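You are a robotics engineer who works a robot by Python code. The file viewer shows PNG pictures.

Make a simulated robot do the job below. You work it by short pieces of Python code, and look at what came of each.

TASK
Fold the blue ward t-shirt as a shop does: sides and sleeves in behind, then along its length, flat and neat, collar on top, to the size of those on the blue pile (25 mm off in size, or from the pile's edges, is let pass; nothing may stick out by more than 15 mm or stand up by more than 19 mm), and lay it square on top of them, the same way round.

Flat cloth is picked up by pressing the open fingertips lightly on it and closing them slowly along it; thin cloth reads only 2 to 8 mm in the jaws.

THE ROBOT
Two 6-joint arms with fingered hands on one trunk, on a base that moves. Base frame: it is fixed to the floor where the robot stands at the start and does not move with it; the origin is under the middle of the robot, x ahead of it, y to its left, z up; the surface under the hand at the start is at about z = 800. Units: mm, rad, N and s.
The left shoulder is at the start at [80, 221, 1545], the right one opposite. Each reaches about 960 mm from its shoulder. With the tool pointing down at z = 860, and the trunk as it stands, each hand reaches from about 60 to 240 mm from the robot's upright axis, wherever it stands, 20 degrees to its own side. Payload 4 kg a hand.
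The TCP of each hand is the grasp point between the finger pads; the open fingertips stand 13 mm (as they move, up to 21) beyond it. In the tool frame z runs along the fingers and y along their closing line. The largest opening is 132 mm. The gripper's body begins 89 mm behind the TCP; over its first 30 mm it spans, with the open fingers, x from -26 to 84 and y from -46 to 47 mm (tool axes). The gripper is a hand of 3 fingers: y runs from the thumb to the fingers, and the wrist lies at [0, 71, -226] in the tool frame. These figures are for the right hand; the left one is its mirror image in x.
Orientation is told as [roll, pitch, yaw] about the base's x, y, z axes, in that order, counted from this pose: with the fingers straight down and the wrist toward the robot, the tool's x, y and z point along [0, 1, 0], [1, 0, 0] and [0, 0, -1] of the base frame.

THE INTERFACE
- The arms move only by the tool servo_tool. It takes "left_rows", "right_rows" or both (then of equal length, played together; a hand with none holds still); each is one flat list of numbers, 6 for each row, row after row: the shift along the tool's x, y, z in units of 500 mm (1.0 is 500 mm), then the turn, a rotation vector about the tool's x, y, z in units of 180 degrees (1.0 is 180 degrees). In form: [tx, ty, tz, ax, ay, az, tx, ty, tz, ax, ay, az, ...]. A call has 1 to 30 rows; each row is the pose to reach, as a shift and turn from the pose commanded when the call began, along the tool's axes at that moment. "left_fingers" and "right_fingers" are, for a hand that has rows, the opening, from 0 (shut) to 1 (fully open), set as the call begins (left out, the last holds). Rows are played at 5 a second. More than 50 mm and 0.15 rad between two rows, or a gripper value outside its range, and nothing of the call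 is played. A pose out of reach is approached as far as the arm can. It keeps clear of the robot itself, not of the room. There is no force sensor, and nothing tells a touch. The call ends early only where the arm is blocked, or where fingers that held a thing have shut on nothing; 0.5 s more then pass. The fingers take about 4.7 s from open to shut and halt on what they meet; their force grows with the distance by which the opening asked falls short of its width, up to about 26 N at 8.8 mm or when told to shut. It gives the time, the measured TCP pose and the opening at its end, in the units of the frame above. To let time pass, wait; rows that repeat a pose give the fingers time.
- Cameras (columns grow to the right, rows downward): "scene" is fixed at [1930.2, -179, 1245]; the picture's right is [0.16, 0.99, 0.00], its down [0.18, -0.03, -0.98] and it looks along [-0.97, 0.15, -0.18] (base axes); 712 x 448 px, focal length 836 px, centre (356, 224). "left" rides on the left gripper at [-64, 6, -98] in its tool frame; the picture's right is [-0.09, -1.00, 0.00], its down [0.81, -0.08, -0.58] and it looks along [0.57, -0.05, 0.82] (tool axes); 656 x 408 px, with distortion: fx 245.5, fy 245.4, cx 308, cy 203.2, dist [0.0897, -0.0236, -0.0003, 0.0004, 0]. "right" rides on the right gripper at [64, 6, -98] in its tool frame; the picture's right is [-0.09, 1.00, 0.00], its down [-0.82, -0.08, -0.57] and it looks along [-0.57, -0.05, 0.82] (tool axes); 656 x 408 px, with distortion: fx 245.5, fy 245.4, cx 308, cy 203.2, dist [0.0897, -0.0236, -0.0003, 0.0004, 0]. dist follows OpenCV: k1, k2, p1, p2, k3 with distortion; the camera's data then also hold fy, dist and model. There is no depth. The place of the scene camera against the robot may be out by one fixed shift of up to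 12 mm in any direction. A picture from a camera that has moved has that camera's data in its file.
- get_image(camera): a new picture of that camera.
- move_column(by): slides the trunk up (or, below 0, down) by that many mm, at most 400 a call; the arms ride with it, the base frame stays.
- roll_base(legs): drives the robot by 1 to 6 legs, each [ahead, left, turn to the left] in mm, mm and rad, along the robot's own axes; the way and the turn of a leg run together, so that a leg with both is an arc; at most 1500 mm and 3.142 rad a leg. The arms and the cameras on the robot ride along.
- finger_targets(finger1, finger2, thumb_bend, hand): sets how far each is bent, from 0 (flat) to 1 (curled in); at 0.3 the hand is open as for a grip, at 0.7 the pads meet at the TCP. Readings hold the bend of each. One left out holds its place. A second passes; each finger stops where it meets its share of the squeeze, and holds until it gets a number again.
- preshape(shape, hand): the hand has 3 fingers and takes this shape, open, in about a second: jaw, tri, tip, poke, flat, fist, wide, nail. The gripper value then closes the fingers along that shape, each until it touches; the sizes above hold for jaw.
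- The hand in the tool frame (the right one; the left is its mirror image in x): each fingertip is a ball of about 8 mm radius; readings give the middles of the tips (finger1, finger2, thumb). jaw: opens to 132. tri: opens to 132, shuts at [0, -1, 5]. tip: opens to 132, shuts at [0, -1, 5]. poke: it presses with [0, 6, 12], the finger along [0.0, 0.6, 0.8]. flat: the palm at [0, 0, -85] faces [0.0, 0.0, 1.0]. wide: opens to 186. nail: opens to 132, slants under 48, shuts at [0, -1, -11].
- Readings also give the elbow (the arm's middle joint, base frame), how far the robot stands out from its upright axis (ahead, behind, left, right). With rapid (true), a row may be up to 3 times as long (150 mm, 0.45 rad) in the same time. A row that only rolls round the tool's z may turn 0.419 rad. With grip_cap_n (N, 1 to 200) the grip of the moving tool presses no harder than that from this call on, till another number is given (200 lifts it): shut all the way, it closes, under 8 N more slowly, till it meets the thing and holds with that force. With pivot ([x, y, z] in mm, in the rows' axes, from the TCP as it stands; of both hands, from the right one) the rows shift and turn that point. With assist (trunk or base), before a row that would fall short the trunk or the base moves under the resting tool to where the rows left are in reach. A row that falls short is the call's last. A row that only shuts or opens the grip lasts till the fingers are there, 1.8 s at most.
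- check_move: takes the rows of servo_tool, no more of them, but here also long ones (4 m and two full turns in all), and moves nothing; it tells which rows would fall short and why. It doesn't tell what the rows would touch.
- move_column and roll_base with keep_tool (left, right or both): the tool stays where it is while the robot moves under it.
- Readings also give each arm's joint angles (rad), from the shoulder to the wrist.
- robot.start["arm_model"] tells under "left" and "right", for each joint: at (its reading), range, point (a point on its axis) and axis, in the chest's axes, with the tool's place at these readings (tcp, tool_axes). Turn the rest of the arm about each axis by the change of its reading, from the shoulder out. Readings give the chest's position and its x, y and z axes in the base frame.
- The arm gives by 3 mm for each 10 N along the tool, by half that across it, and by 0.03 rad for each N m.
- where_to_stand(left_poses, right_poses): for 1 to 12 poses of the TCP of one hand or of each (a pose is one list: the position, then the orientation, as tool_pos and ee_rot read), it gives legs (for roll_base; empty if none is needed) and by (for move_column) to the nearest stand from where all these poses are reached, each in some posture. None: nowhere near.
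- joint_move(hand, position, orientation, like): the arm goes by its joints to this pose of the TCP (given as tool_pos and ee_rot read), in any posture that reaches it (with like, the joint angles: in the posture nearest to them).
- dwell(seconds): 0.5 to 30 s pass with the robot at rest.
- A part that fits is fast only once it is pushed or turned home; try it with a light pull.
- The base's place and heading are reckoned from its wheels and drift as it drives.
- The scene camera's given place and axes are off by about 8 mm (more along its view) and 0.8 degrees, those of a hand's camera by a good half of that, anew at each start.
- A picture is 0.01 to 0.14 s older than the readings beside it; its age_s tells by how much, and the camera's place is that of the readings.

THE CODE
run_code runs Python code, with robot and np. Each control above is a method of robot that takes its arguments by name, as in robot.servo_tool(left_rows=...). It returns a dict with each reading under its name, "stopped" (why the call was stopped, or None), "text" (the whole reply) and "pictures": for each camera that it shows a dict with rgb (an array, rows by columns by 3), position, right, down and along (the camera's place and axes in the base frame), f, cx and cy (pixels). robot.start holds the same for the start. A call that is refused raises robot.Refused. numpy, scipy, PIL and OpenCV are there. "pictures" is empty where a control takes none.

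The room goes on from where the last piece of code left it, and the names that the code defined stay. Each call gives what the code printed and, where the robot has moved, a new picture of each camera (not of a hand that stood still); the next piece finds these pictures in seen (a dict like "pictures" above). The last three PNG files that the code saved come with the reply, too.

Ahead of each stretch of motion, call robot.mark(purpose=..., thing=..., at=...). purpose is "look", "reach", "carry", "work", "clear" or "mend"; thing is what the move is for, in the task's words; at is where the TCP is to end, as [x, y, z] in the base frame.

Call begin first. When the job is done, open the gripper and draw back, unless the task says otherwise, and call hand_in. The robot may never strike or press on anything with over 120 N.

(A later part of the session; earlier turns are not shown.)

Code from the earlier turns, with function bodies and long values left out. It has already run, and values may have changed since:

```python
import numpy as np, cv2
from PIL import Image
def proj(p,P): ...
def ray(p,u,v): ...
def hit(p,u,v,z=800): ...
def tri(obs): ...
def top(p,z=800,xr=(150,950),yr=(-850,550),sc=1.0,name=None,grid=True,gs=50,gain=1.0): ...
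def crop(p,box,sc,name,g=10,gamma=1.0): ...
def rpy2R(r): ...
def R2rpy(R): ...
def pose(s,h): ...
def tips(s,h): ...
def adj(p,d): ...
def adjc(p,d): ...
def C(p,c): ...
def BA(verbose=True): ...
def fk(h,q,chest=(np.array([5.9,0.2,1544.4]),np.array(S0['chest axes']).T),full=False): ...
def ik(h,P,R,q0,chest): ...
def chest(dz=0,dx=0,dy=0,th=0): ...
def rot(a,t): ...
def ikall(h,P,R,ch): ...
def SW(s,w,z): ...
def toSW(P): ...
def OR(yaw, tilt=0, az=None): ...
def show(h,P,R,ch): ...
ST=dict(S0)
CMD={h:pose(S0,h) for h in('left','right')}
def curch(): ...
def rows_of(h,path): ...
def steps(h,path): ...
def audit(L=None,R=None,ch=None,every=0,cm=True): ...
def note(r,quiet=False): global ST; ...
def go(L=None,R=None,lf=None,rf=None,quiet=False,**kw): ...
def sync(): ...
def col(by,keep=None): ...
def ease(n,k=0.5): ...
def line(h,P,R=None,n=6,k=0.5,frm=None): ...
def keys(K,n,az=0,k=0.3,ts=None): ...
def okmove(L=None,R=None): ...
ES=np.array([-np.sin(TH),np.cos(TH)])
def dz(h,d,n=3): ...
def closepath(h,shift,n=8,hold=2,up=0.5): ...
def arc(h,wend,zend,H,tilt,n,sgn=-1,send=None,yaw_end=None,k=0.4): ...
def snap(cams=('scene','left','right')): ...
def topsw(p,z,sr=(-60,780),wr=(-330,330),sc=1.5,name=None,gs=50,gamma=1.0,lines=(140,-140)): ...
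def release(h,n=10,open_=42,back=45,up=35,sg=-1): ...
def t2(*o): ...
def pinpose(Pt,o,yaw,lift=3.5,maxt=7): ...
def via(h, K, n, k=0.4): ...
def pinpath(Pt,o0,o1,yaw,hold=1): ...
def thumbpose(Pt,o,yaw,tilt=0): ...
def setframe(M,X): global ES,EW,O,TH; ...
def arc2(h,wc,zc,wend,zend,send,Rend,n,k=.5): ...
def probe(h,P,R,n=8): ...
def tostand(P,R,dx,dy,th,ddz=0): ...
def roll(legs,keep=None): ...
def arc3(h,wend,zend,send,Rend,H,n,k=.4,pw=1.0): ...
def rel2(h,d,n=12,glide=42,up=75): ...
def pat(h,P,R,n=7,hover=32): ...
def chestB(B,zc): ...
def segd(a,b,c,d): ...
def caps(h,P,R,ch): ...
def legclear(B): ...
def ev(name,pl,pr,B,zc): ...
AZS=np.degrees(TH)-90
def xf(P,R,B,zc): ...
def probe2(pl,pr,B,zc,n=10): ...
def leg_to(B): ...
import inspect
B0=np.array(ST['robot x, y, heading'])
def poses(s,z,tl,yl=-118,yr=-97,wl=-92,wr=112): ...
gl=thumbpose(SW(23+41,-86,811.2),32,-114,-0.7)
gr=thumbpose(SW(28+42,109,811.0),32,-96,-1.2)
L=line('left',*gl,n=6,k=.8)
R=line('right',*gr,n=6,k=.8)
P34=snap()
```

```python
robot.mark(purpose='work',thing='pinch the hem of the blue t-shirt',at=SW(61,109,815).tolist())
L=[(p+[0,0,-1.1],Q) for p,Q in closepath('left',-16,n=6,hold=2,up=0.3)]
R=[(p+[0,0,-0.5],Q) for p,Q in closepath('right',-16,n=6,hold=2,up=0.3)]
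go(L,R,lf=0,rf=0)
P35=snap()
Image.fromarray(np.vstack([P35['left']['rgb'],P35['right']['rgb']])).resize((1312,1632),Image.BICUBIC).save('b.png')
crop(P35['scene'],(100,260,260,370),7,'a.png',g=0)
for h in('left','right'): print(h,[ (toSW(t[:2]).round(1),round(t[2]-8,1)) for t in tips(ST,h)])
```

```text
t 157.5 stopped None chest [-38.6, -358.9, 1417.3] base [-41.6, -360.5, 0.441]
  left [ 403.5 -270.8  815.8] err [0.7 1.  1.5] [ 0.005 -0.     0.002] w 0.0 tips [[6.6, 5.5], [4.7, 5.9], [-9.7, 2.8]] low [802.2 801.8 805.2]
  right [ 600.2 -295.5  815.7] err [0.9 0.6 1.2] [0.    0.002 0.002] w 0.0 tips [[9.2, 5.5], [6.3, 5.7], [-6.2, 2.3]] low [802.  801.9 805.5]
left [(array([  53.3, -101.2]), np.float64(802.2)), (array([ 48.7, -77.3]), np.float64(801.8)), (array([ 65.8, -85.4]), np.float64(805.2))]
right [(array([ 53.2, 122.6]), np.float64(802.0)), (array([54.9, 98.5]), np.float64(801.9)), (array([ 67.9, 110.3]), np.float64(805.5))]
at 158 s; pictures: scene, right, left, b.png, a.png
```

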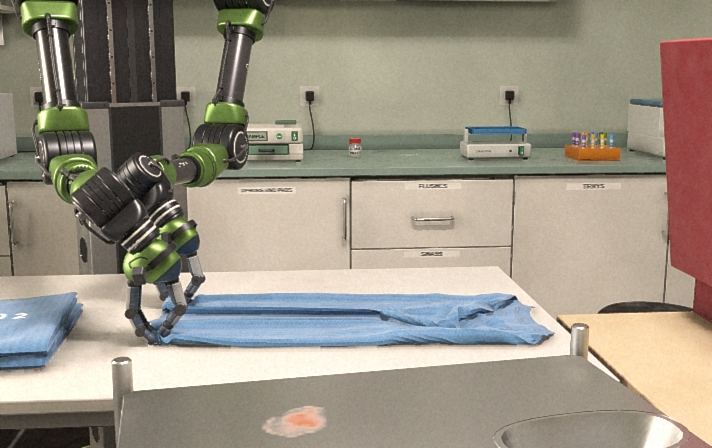

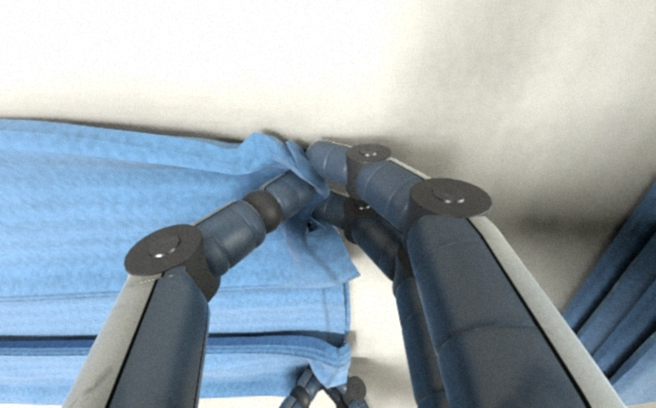

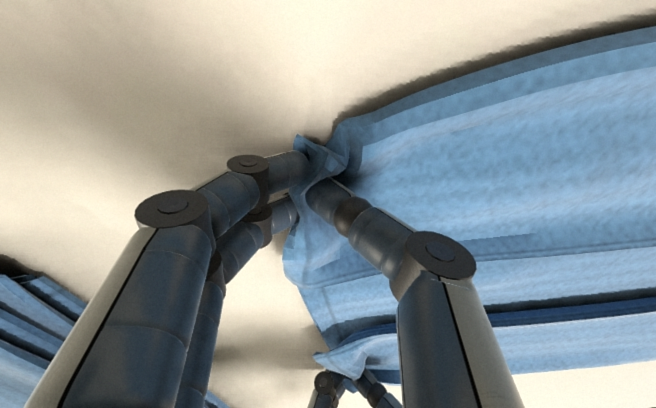

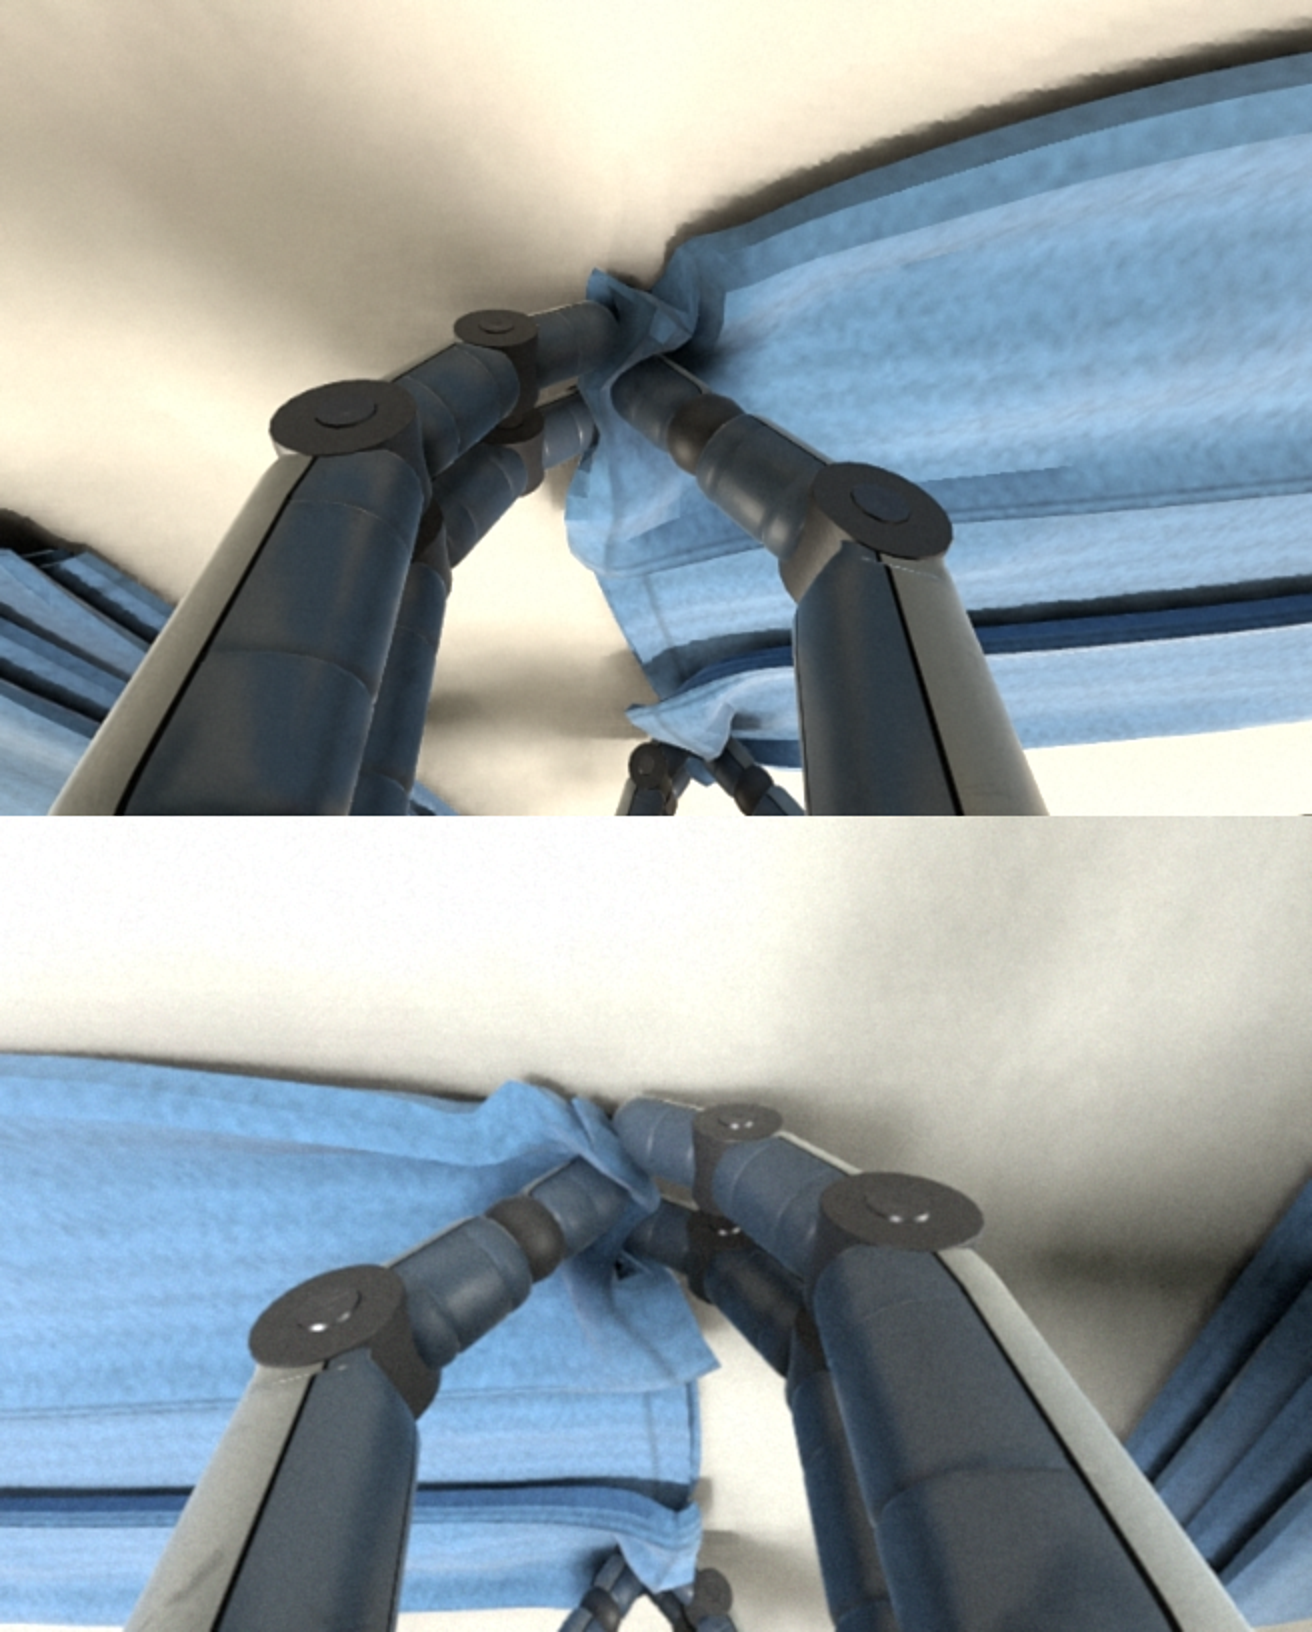

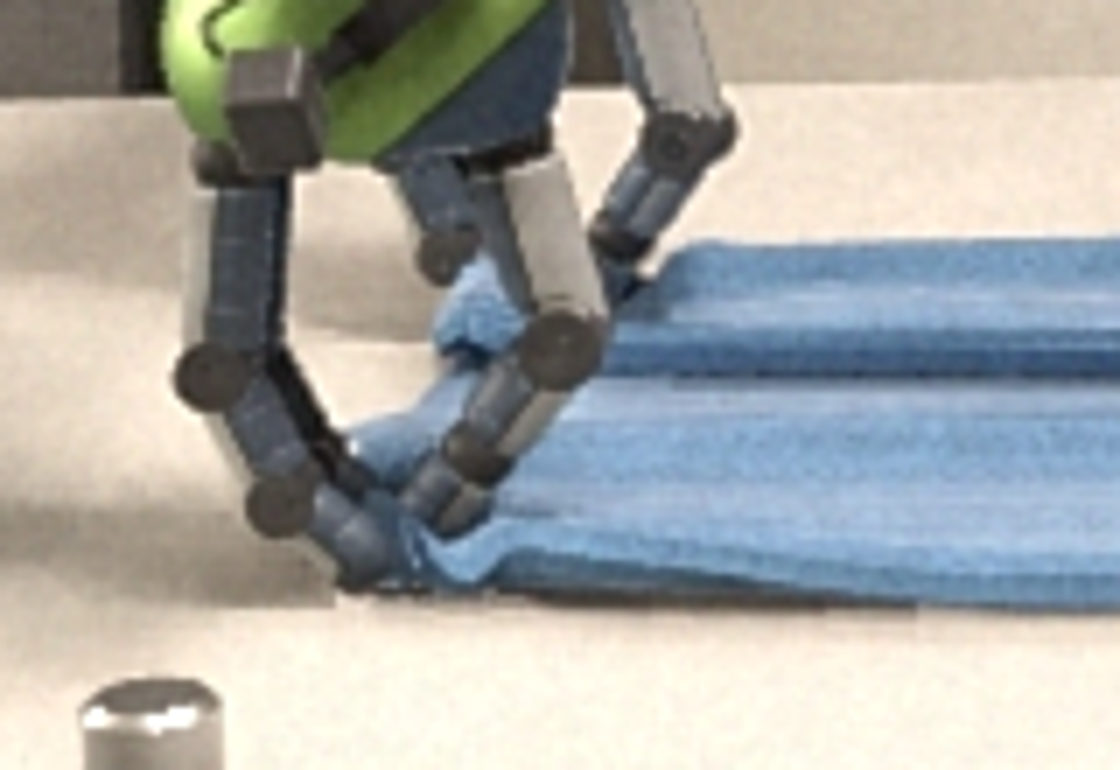

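```python
sl,wl=toSW(CMD['left'][0][:2]);sr,wr=toSW(CMD['right'][0][:2]);print(sl,wl,sr,wr)
robot.mark(purpose='work',thing='fold the blue t-shirt along its length',at=SW(170,108,968).tolist())
L=via('left',[(SW(sl+10,wl,850),OR(-115)),(SW(105,wl-1,912),OR(-117,3,AZS)),(SW(168,wl-2,968),OR(-119,5,AZS))],11,k=.7)
R=via('right',[(SW(sr+10,wr,850),OR(-96)),(SW(109,wr-1.5,912),OR(-96.5,3,AZS)),(SW(171,wr-3.5,968),OR(-97,5,AZS))],11,k=.7)
audit(L,R,cm=False)
if okmove(L,R): go(L,R)
P36=snap()
Image.fromarray(np.vstack([P36['left']['rgb'],P36['right']['rgb']])).resize((1312,1632),Image.BICUBIC).save('b.png')
crop(P36['scene'],(130,160,580,370),3,'a.png',g=0)
```

```text
55.270951903609316 -88.39119193318652 60.92395707047928 109.42491847452408
left 11 step 23.9 0.020 min margin 0.22 at 10 max dq 0.07
right 11 step 23.6 0.017 min margin 0.48 at 10 max dq 0.05
t 160.9 stopped None chest [-37.4, -357.8, 1417.4] base [-41.6, -360.6, 0.441]
  left [ 416.8 -159.2  968.3] err [-1.1  0.9  0.3] [ 0.008 -0.004  0.006] w 0.0 tips [[5.3, 5.0], [4.7, 5.9], [-8.8, 2.8]] low [955.3 955.1 956.8]
  right [ 612.7 -185.9  967.5] err [ 0.3  0.8 -0.5] [0.003 0.002 0.002] w 0.0 tips [[9.2, 5.5], [6.3, 5.7], [-5.2, 2.4]] low [954.7 954.4 956.7]
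at 163 s; pictures: scene, right, left, b.png, a.png
```

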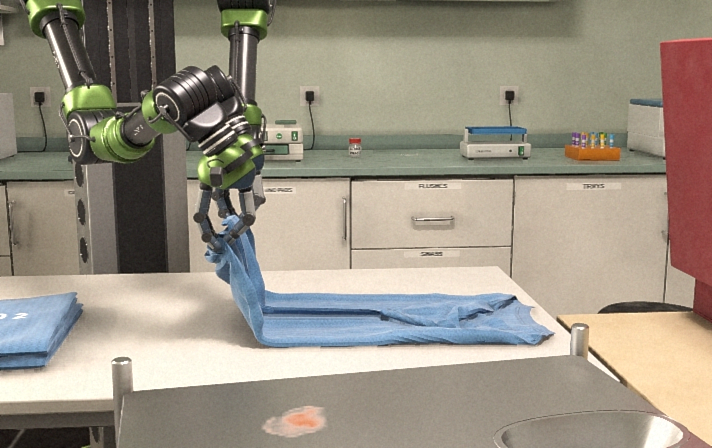

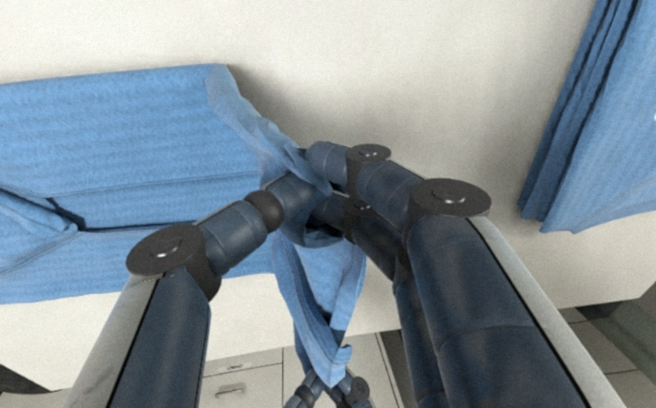

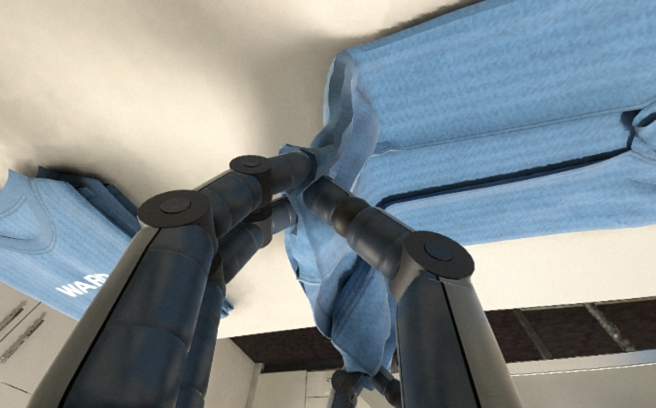

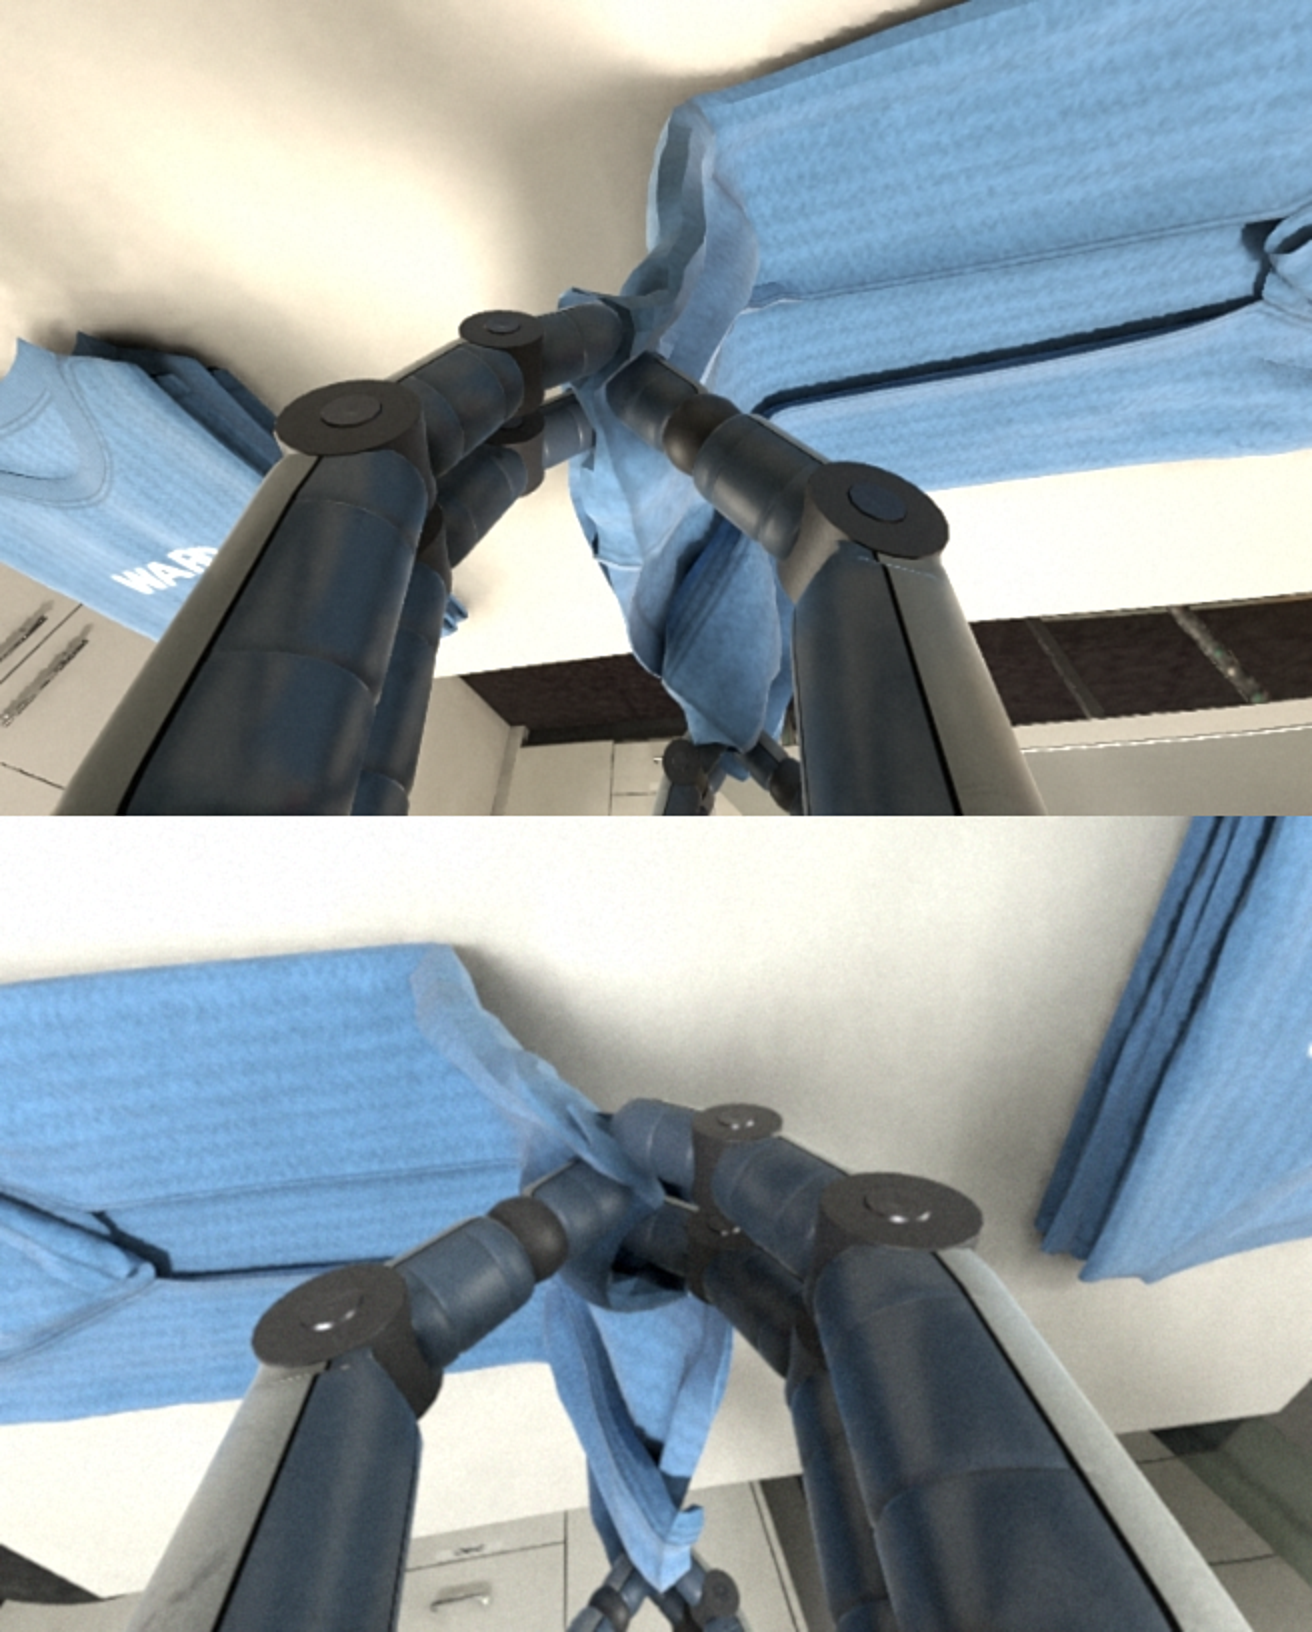

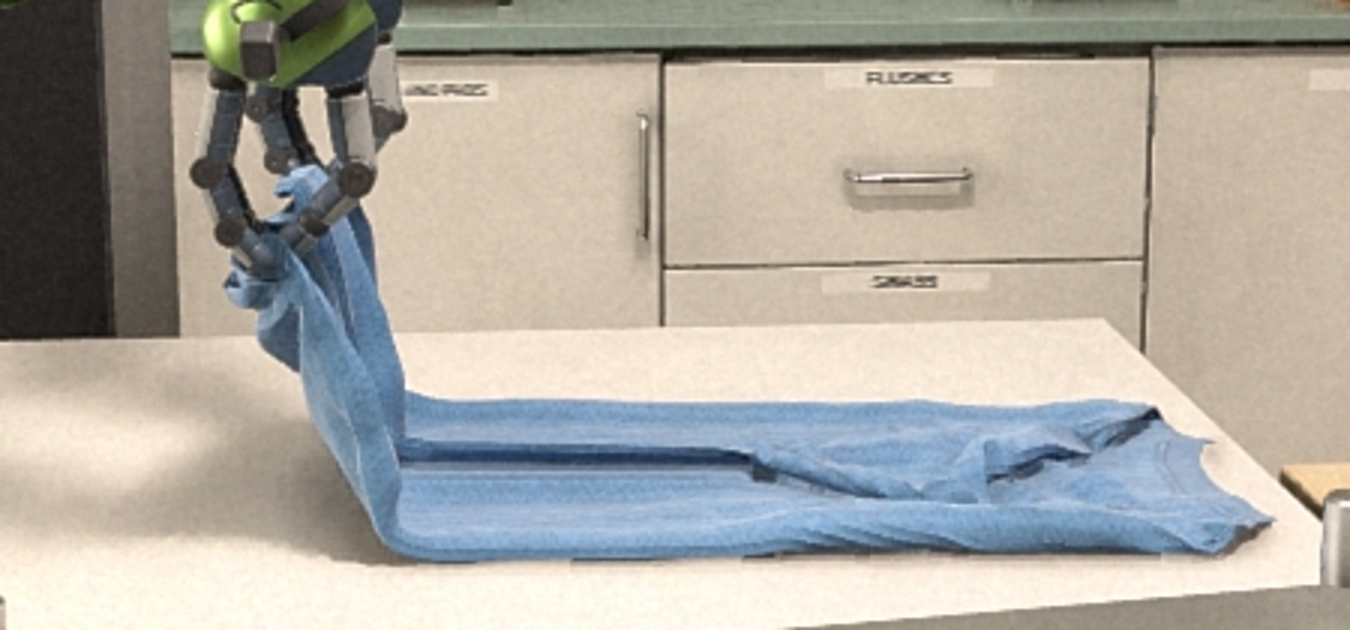

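```python
crop(P36['right'],(240,180,420,408),5,'a.png',g=20,gamma=0.7)
crop(P36['left'],(250,30,430,408),4,'b.png',g=20,gamma=0.8)
crop(P36['scene'],(180,195,300,355),7,'c.png',g=10,gamma=1.1)
```

```text
at 163 s; pictures: a.png, b.png, c.png
```

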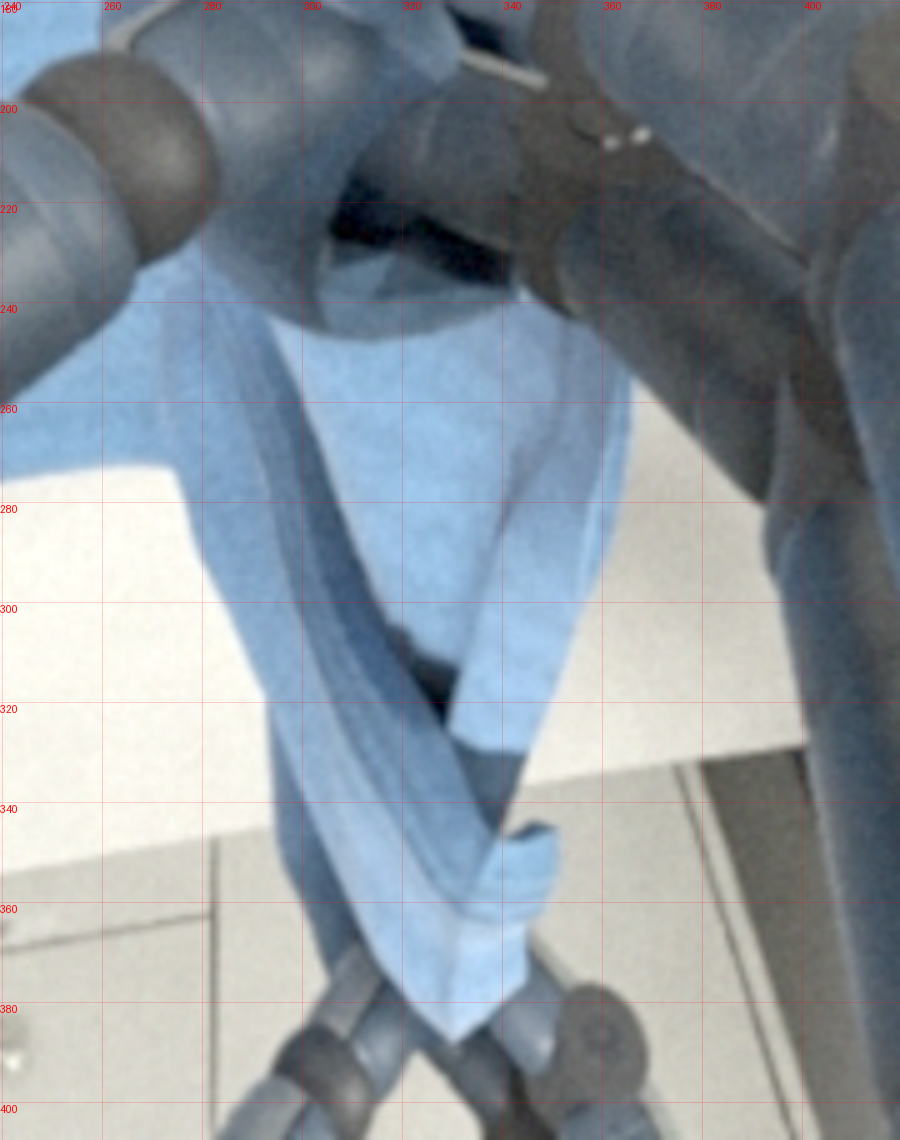

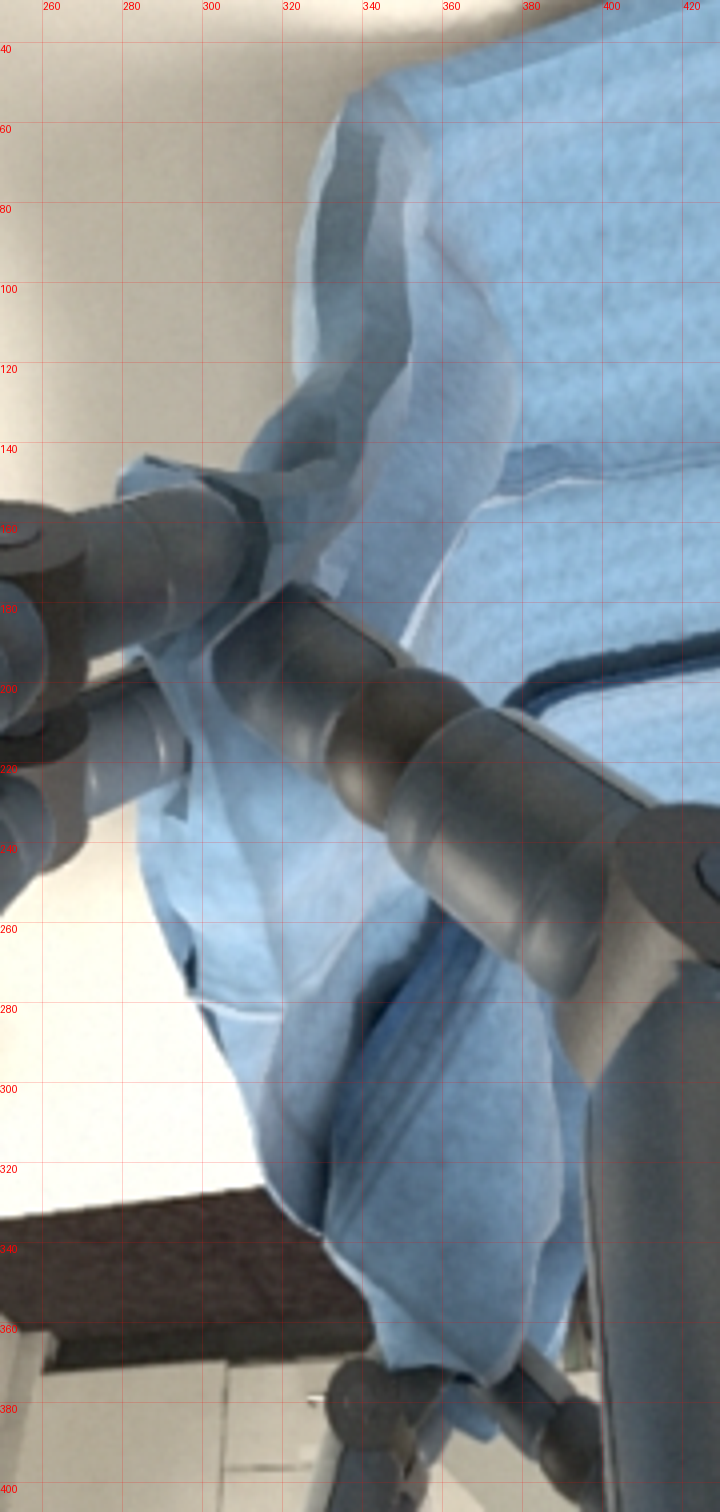

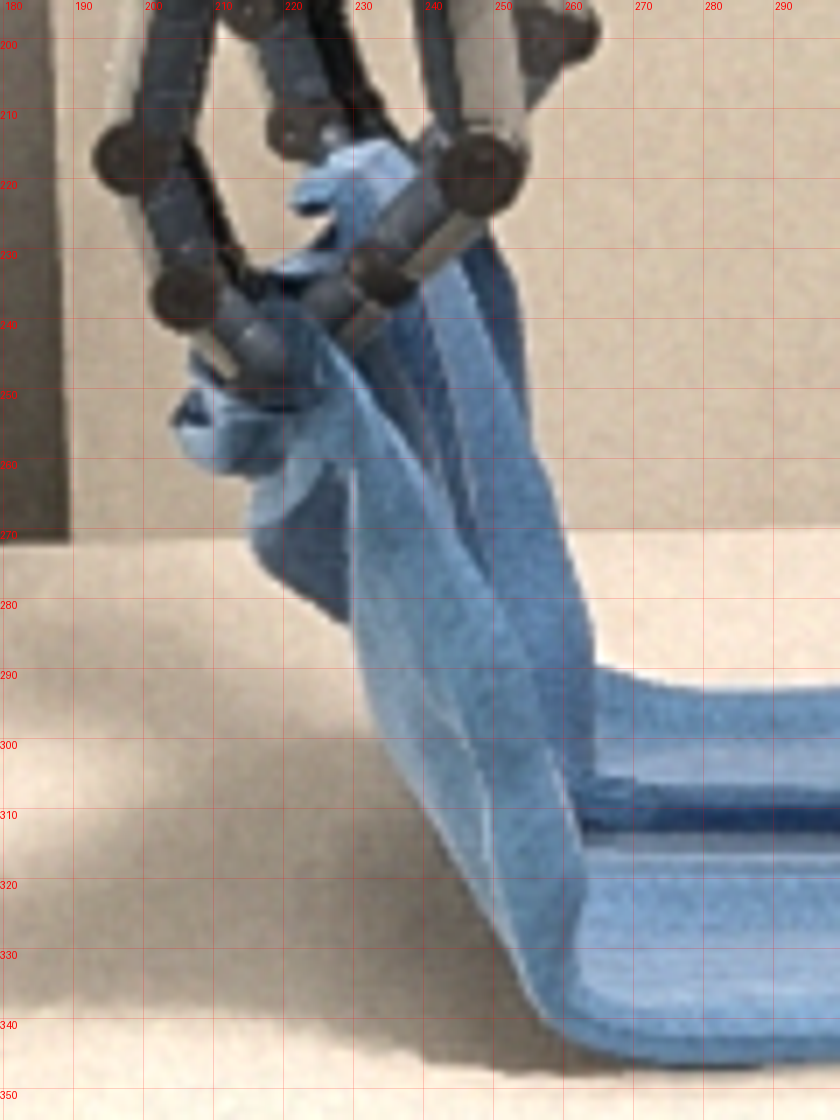

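```python
B1=np.array([*(B0[:2]+ES*368),B0[2]])
robot.mark(purpose='work',thing='fold the blue t-shirt along its length',at=SW(539,106,968).tolist())
lg=leg_to(B1);print(lg)
roll([lg])
P37=snap()
print([toSW(CMD[h][0][:2]) for h in CMD])
Image.fromarray(np.vstack([P37['left']['rgb'],P37['right']['rgb']])).resize((1312,1632),Image.BICUBIC).save('b.png')
crop(P37['scene'],(280,160,600,370),4,'a.png',g=0)
```

```text
[205.50565375695672, 305.2727080397555, 0.0]
t 166.7 stopped None chest [17.8, -1.3, 1417.4] base [16.0, -7.2, 0.446]
  left [470.9 199.2 968.1] err [0. 0. 0.] [0. 0. 0.] w 0.0 tips [[5.3, 5.0], [4.7, 5.9], [-8.8, 2.8]] low [955.2 955.  956.6]
  right [666.8 174.7 967.2] err [0. 0. 0.] [0. 0. 0.] w 0.0 tips [[9.2, 5.5], [6.3, 5.7], [-5.2, 2.4]] low [954.5 954.1 956.4]
[array([531.167, -92.207]), array([536.514, 105.147])]
at 167 s; pictures: scene, right, left, b.png, a.png
```

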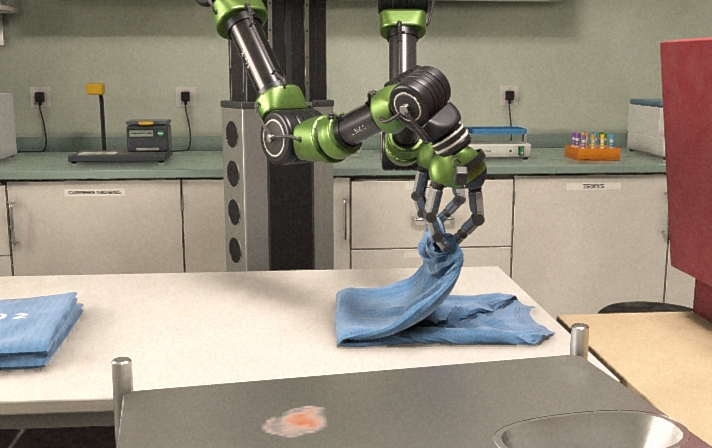

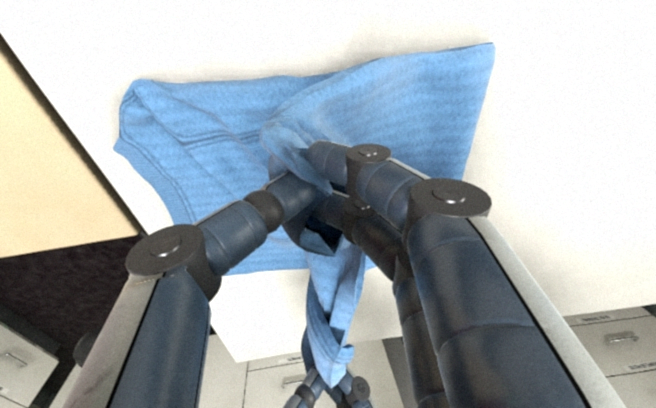

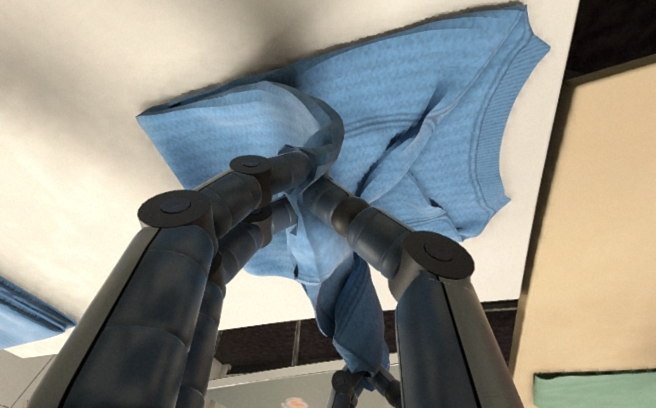

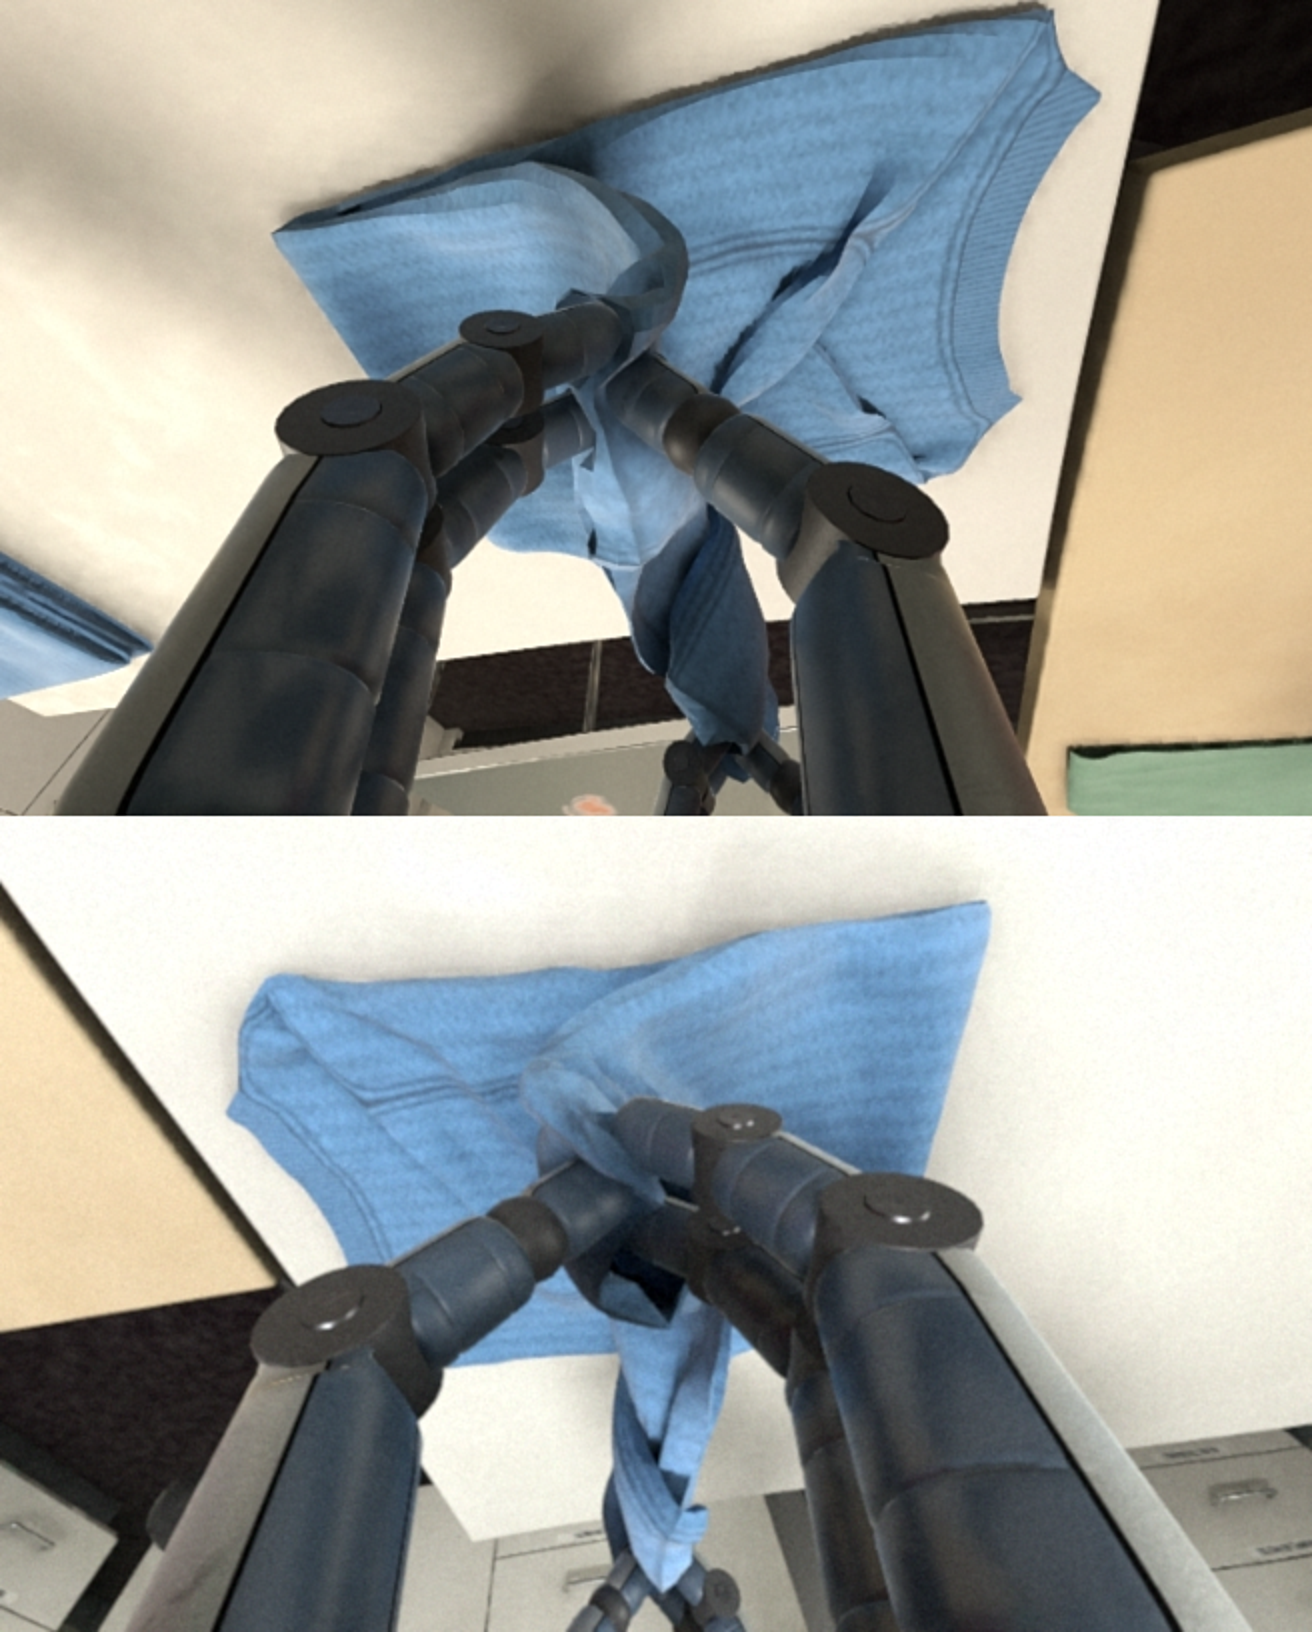

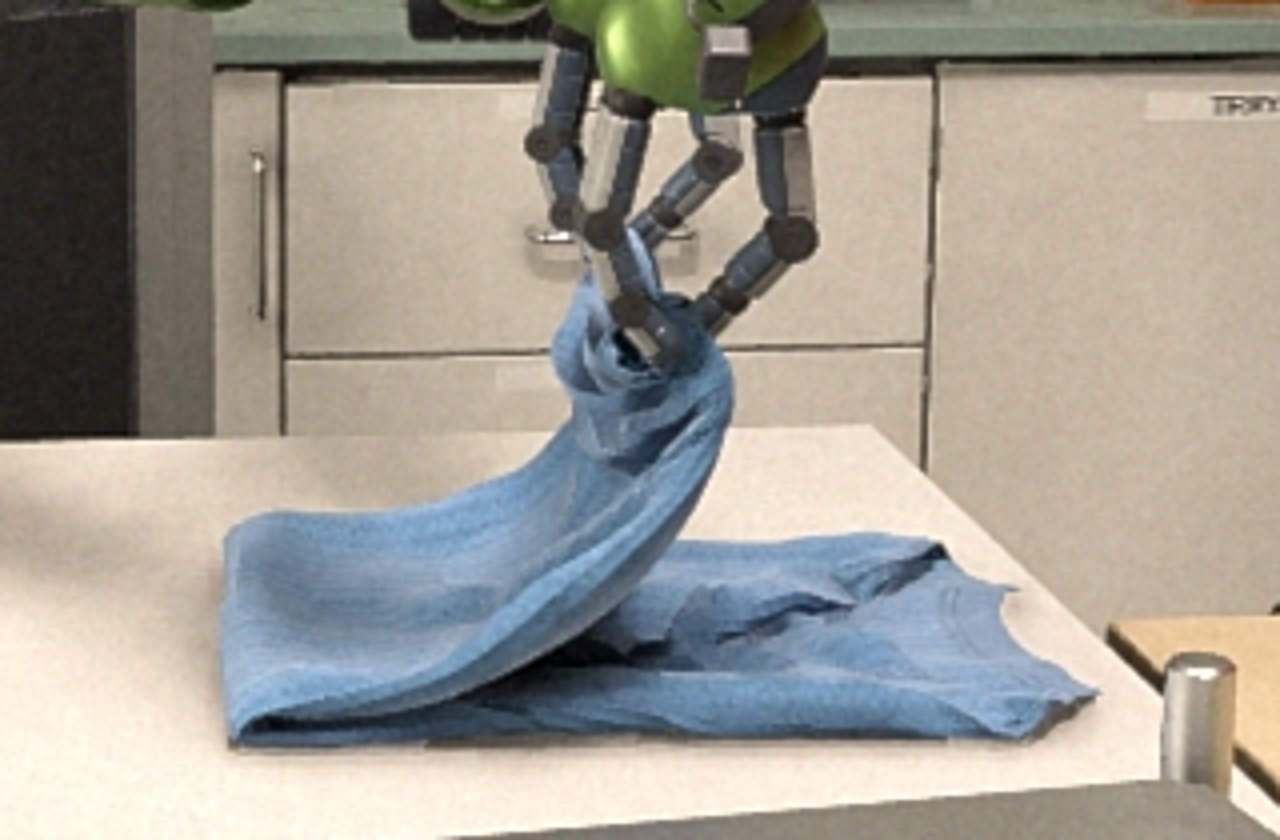

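```python
pl,pr,ps=C(P37['left'],'left'),C(P37['right'],'right'),C(P37['scene'],'scene')
A=topsw(pl,808,(280,780),(-220,220),1.6);B_=topsw(pr,808,(280,780),(-220,220),1.6)
Image.fromarray(np.hstack([np.array(A),np.array(B_)])).save('c.png')
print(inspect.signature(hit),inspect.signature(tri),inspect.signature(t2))
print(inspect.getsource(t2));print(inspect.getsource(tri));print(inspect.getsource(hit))
for nm,p,uv,z in[('fold near',pl,(137,117),810),('sh near',pl,(526,5),808),('tip near',pl,(550,48),804),('tip far L',pl,(510,200),804),('fold far',pr,(494,43),810),('sh far',pr,(136,80),812),('sh far2',pr,(120,108),806),('tip far',pr,(113,147),804)]:
    print(nm,toSW(hit(p,uv,z)[:2]).round(1))
for uv,z in[((337,346),802),((336,340),812),((336,293),815),((554,333),804),((533,307),804)]:
    print(uv,toSW(hit(ps,uv,z)[:2]).round(1))
for h in('left','right'): print(h,[proj(ps,t).round(1) for t in tips(ST,h)])
```

```text
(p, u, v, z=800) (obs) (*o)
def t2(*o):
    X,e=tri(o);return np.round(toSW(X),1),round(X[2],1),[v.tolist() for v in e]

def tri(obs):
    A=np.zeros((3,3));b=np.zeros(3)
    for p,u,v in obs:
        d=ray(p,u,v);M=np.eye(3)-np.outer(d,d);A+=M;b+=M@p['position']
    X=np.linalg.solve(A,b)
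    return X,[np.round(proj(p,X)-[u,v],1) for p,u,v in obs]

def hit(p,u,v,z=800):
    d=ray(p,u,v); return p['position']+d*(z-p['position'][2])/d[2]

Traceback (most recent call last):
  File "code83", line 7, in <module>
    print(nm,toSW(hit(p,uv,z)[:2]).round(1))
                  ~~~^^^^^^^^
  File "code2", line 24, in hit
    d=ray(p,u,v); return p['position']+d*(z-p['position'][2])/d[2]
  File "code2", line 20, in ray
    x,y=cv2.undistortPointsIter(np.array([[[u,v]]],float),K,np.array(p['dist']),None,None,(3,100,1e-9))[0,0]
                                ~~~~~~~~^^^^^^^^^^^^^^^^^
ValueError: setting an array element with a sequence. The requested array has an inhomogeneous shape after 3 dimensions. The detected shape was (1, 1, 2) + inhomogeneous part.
at 167 s; pictures: c.png
```

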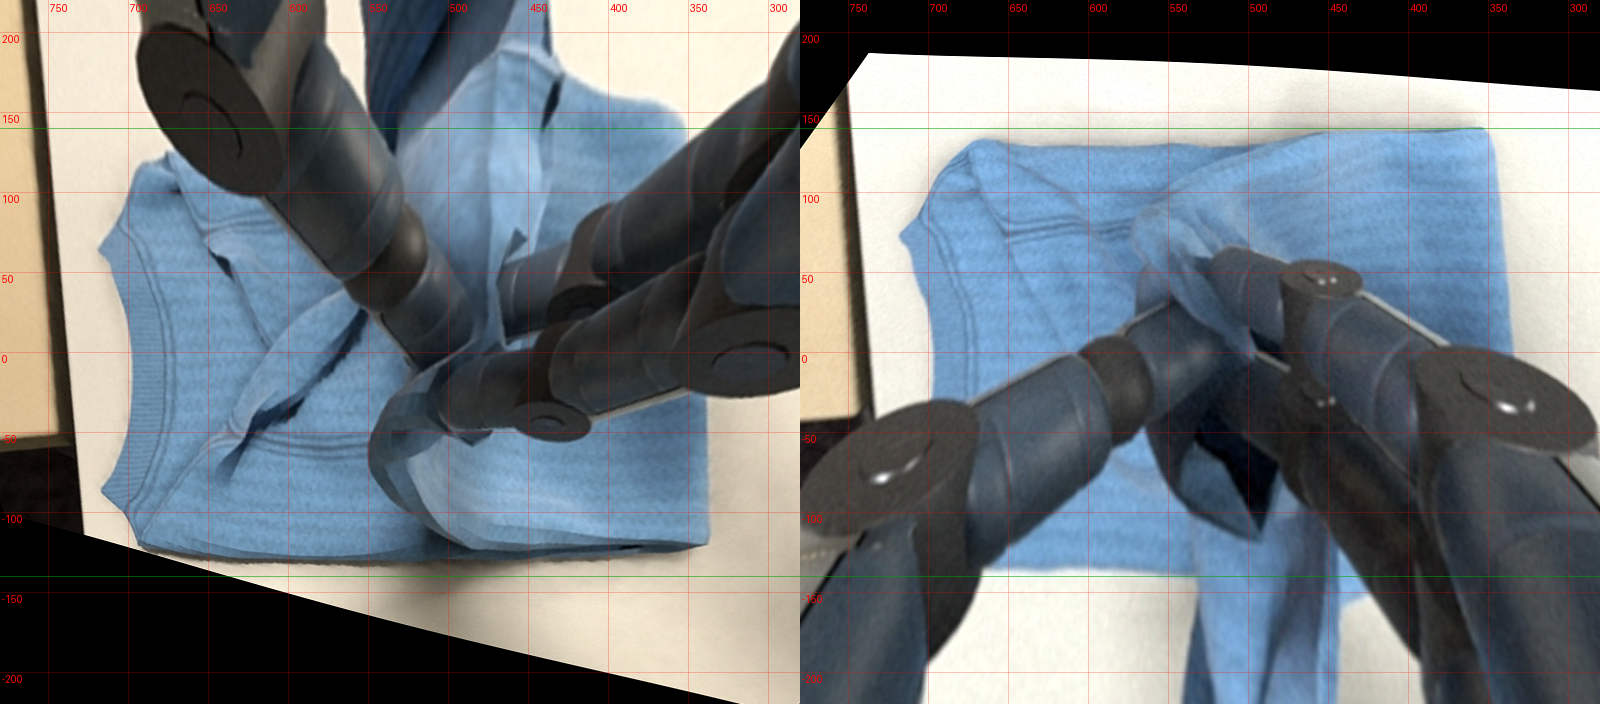

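```python
robot.mark(purpose='work',thing='lay the hem of the blue t-shirt on its shoulders',at=SW(647,100,842).tolist())
col(-55)
L=via('left',[(SW(600,-94,885),OR(-113,8,AZS)),(SW(650,-96,842),OR(-108,12,AZS))],9,k=.8)
R=via('right',[(SW(600,102,885),OR(-98,7,AZS)),(SW(646,100,843),OR(-99,9,AZS))],9,k=.8)
audit(L,R,cm=False)
if okmove(L,R): go(L,R)
P38=snap()
Image.fromarray(np.vstack([P38['left']['rgb'],P38['right']['rgb']])).resize((1312,1632),Image.BICUBIC).save('b.png')
crop(P38['scene'],(320,220,600,370),5,'a.png',g=0)
```

```text
t 168.1 stopped None chest [17.4, -2.6, 1362.1] base [16.0, -7.3, 0.446]
  left [471.  198.5 913.8] err [0. 0. 0.] [0. 0. 0.] w 0.0 tips [[5.3, 5.0], [4.7, 5.9], [-8.8, 2.8]] low [900.9 900.7 902.3]
  right [666.8 173.3 913.2] err [0. 0. 0.] [0. 0. 0.] w 0.0 tips [[9.2, 5.5], [6.3, 5.7], [-5.2, 2.4]] low [900.4 900.1 902.4]
left 9 step 21.3 0.036 min margin 0.22 at 0 max dq 0.05
right 9 step 20.0 0.013 min margin 0.49 at 0 max dq 0.12
t 171.9 stopped None chest [17.4, -1.7, 1362.2] base [16.0, -7.2, 0.446]
  left [484.7 317.5 841.7] err [-0.4  0.3 -0.3] [ 0.001 -0.006 -0.   ] w 0.0 tips [[5.3, 5.0], [4.7, 5.9], [-8.8, 2.8]] low [829.4 829.4 829.1]
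  right [677.9 283.9 842.2] err [-0.3  0.2 -0.8] [-0.001 -0.004  0.006] w 0.0 tips [[9.2, 5.5], [6.3, 5.7], [-5.2, 2.4]] low [830.3 829.5 831. ]
at 174 s; pictures: scene, right, left, b.png, a.png
```

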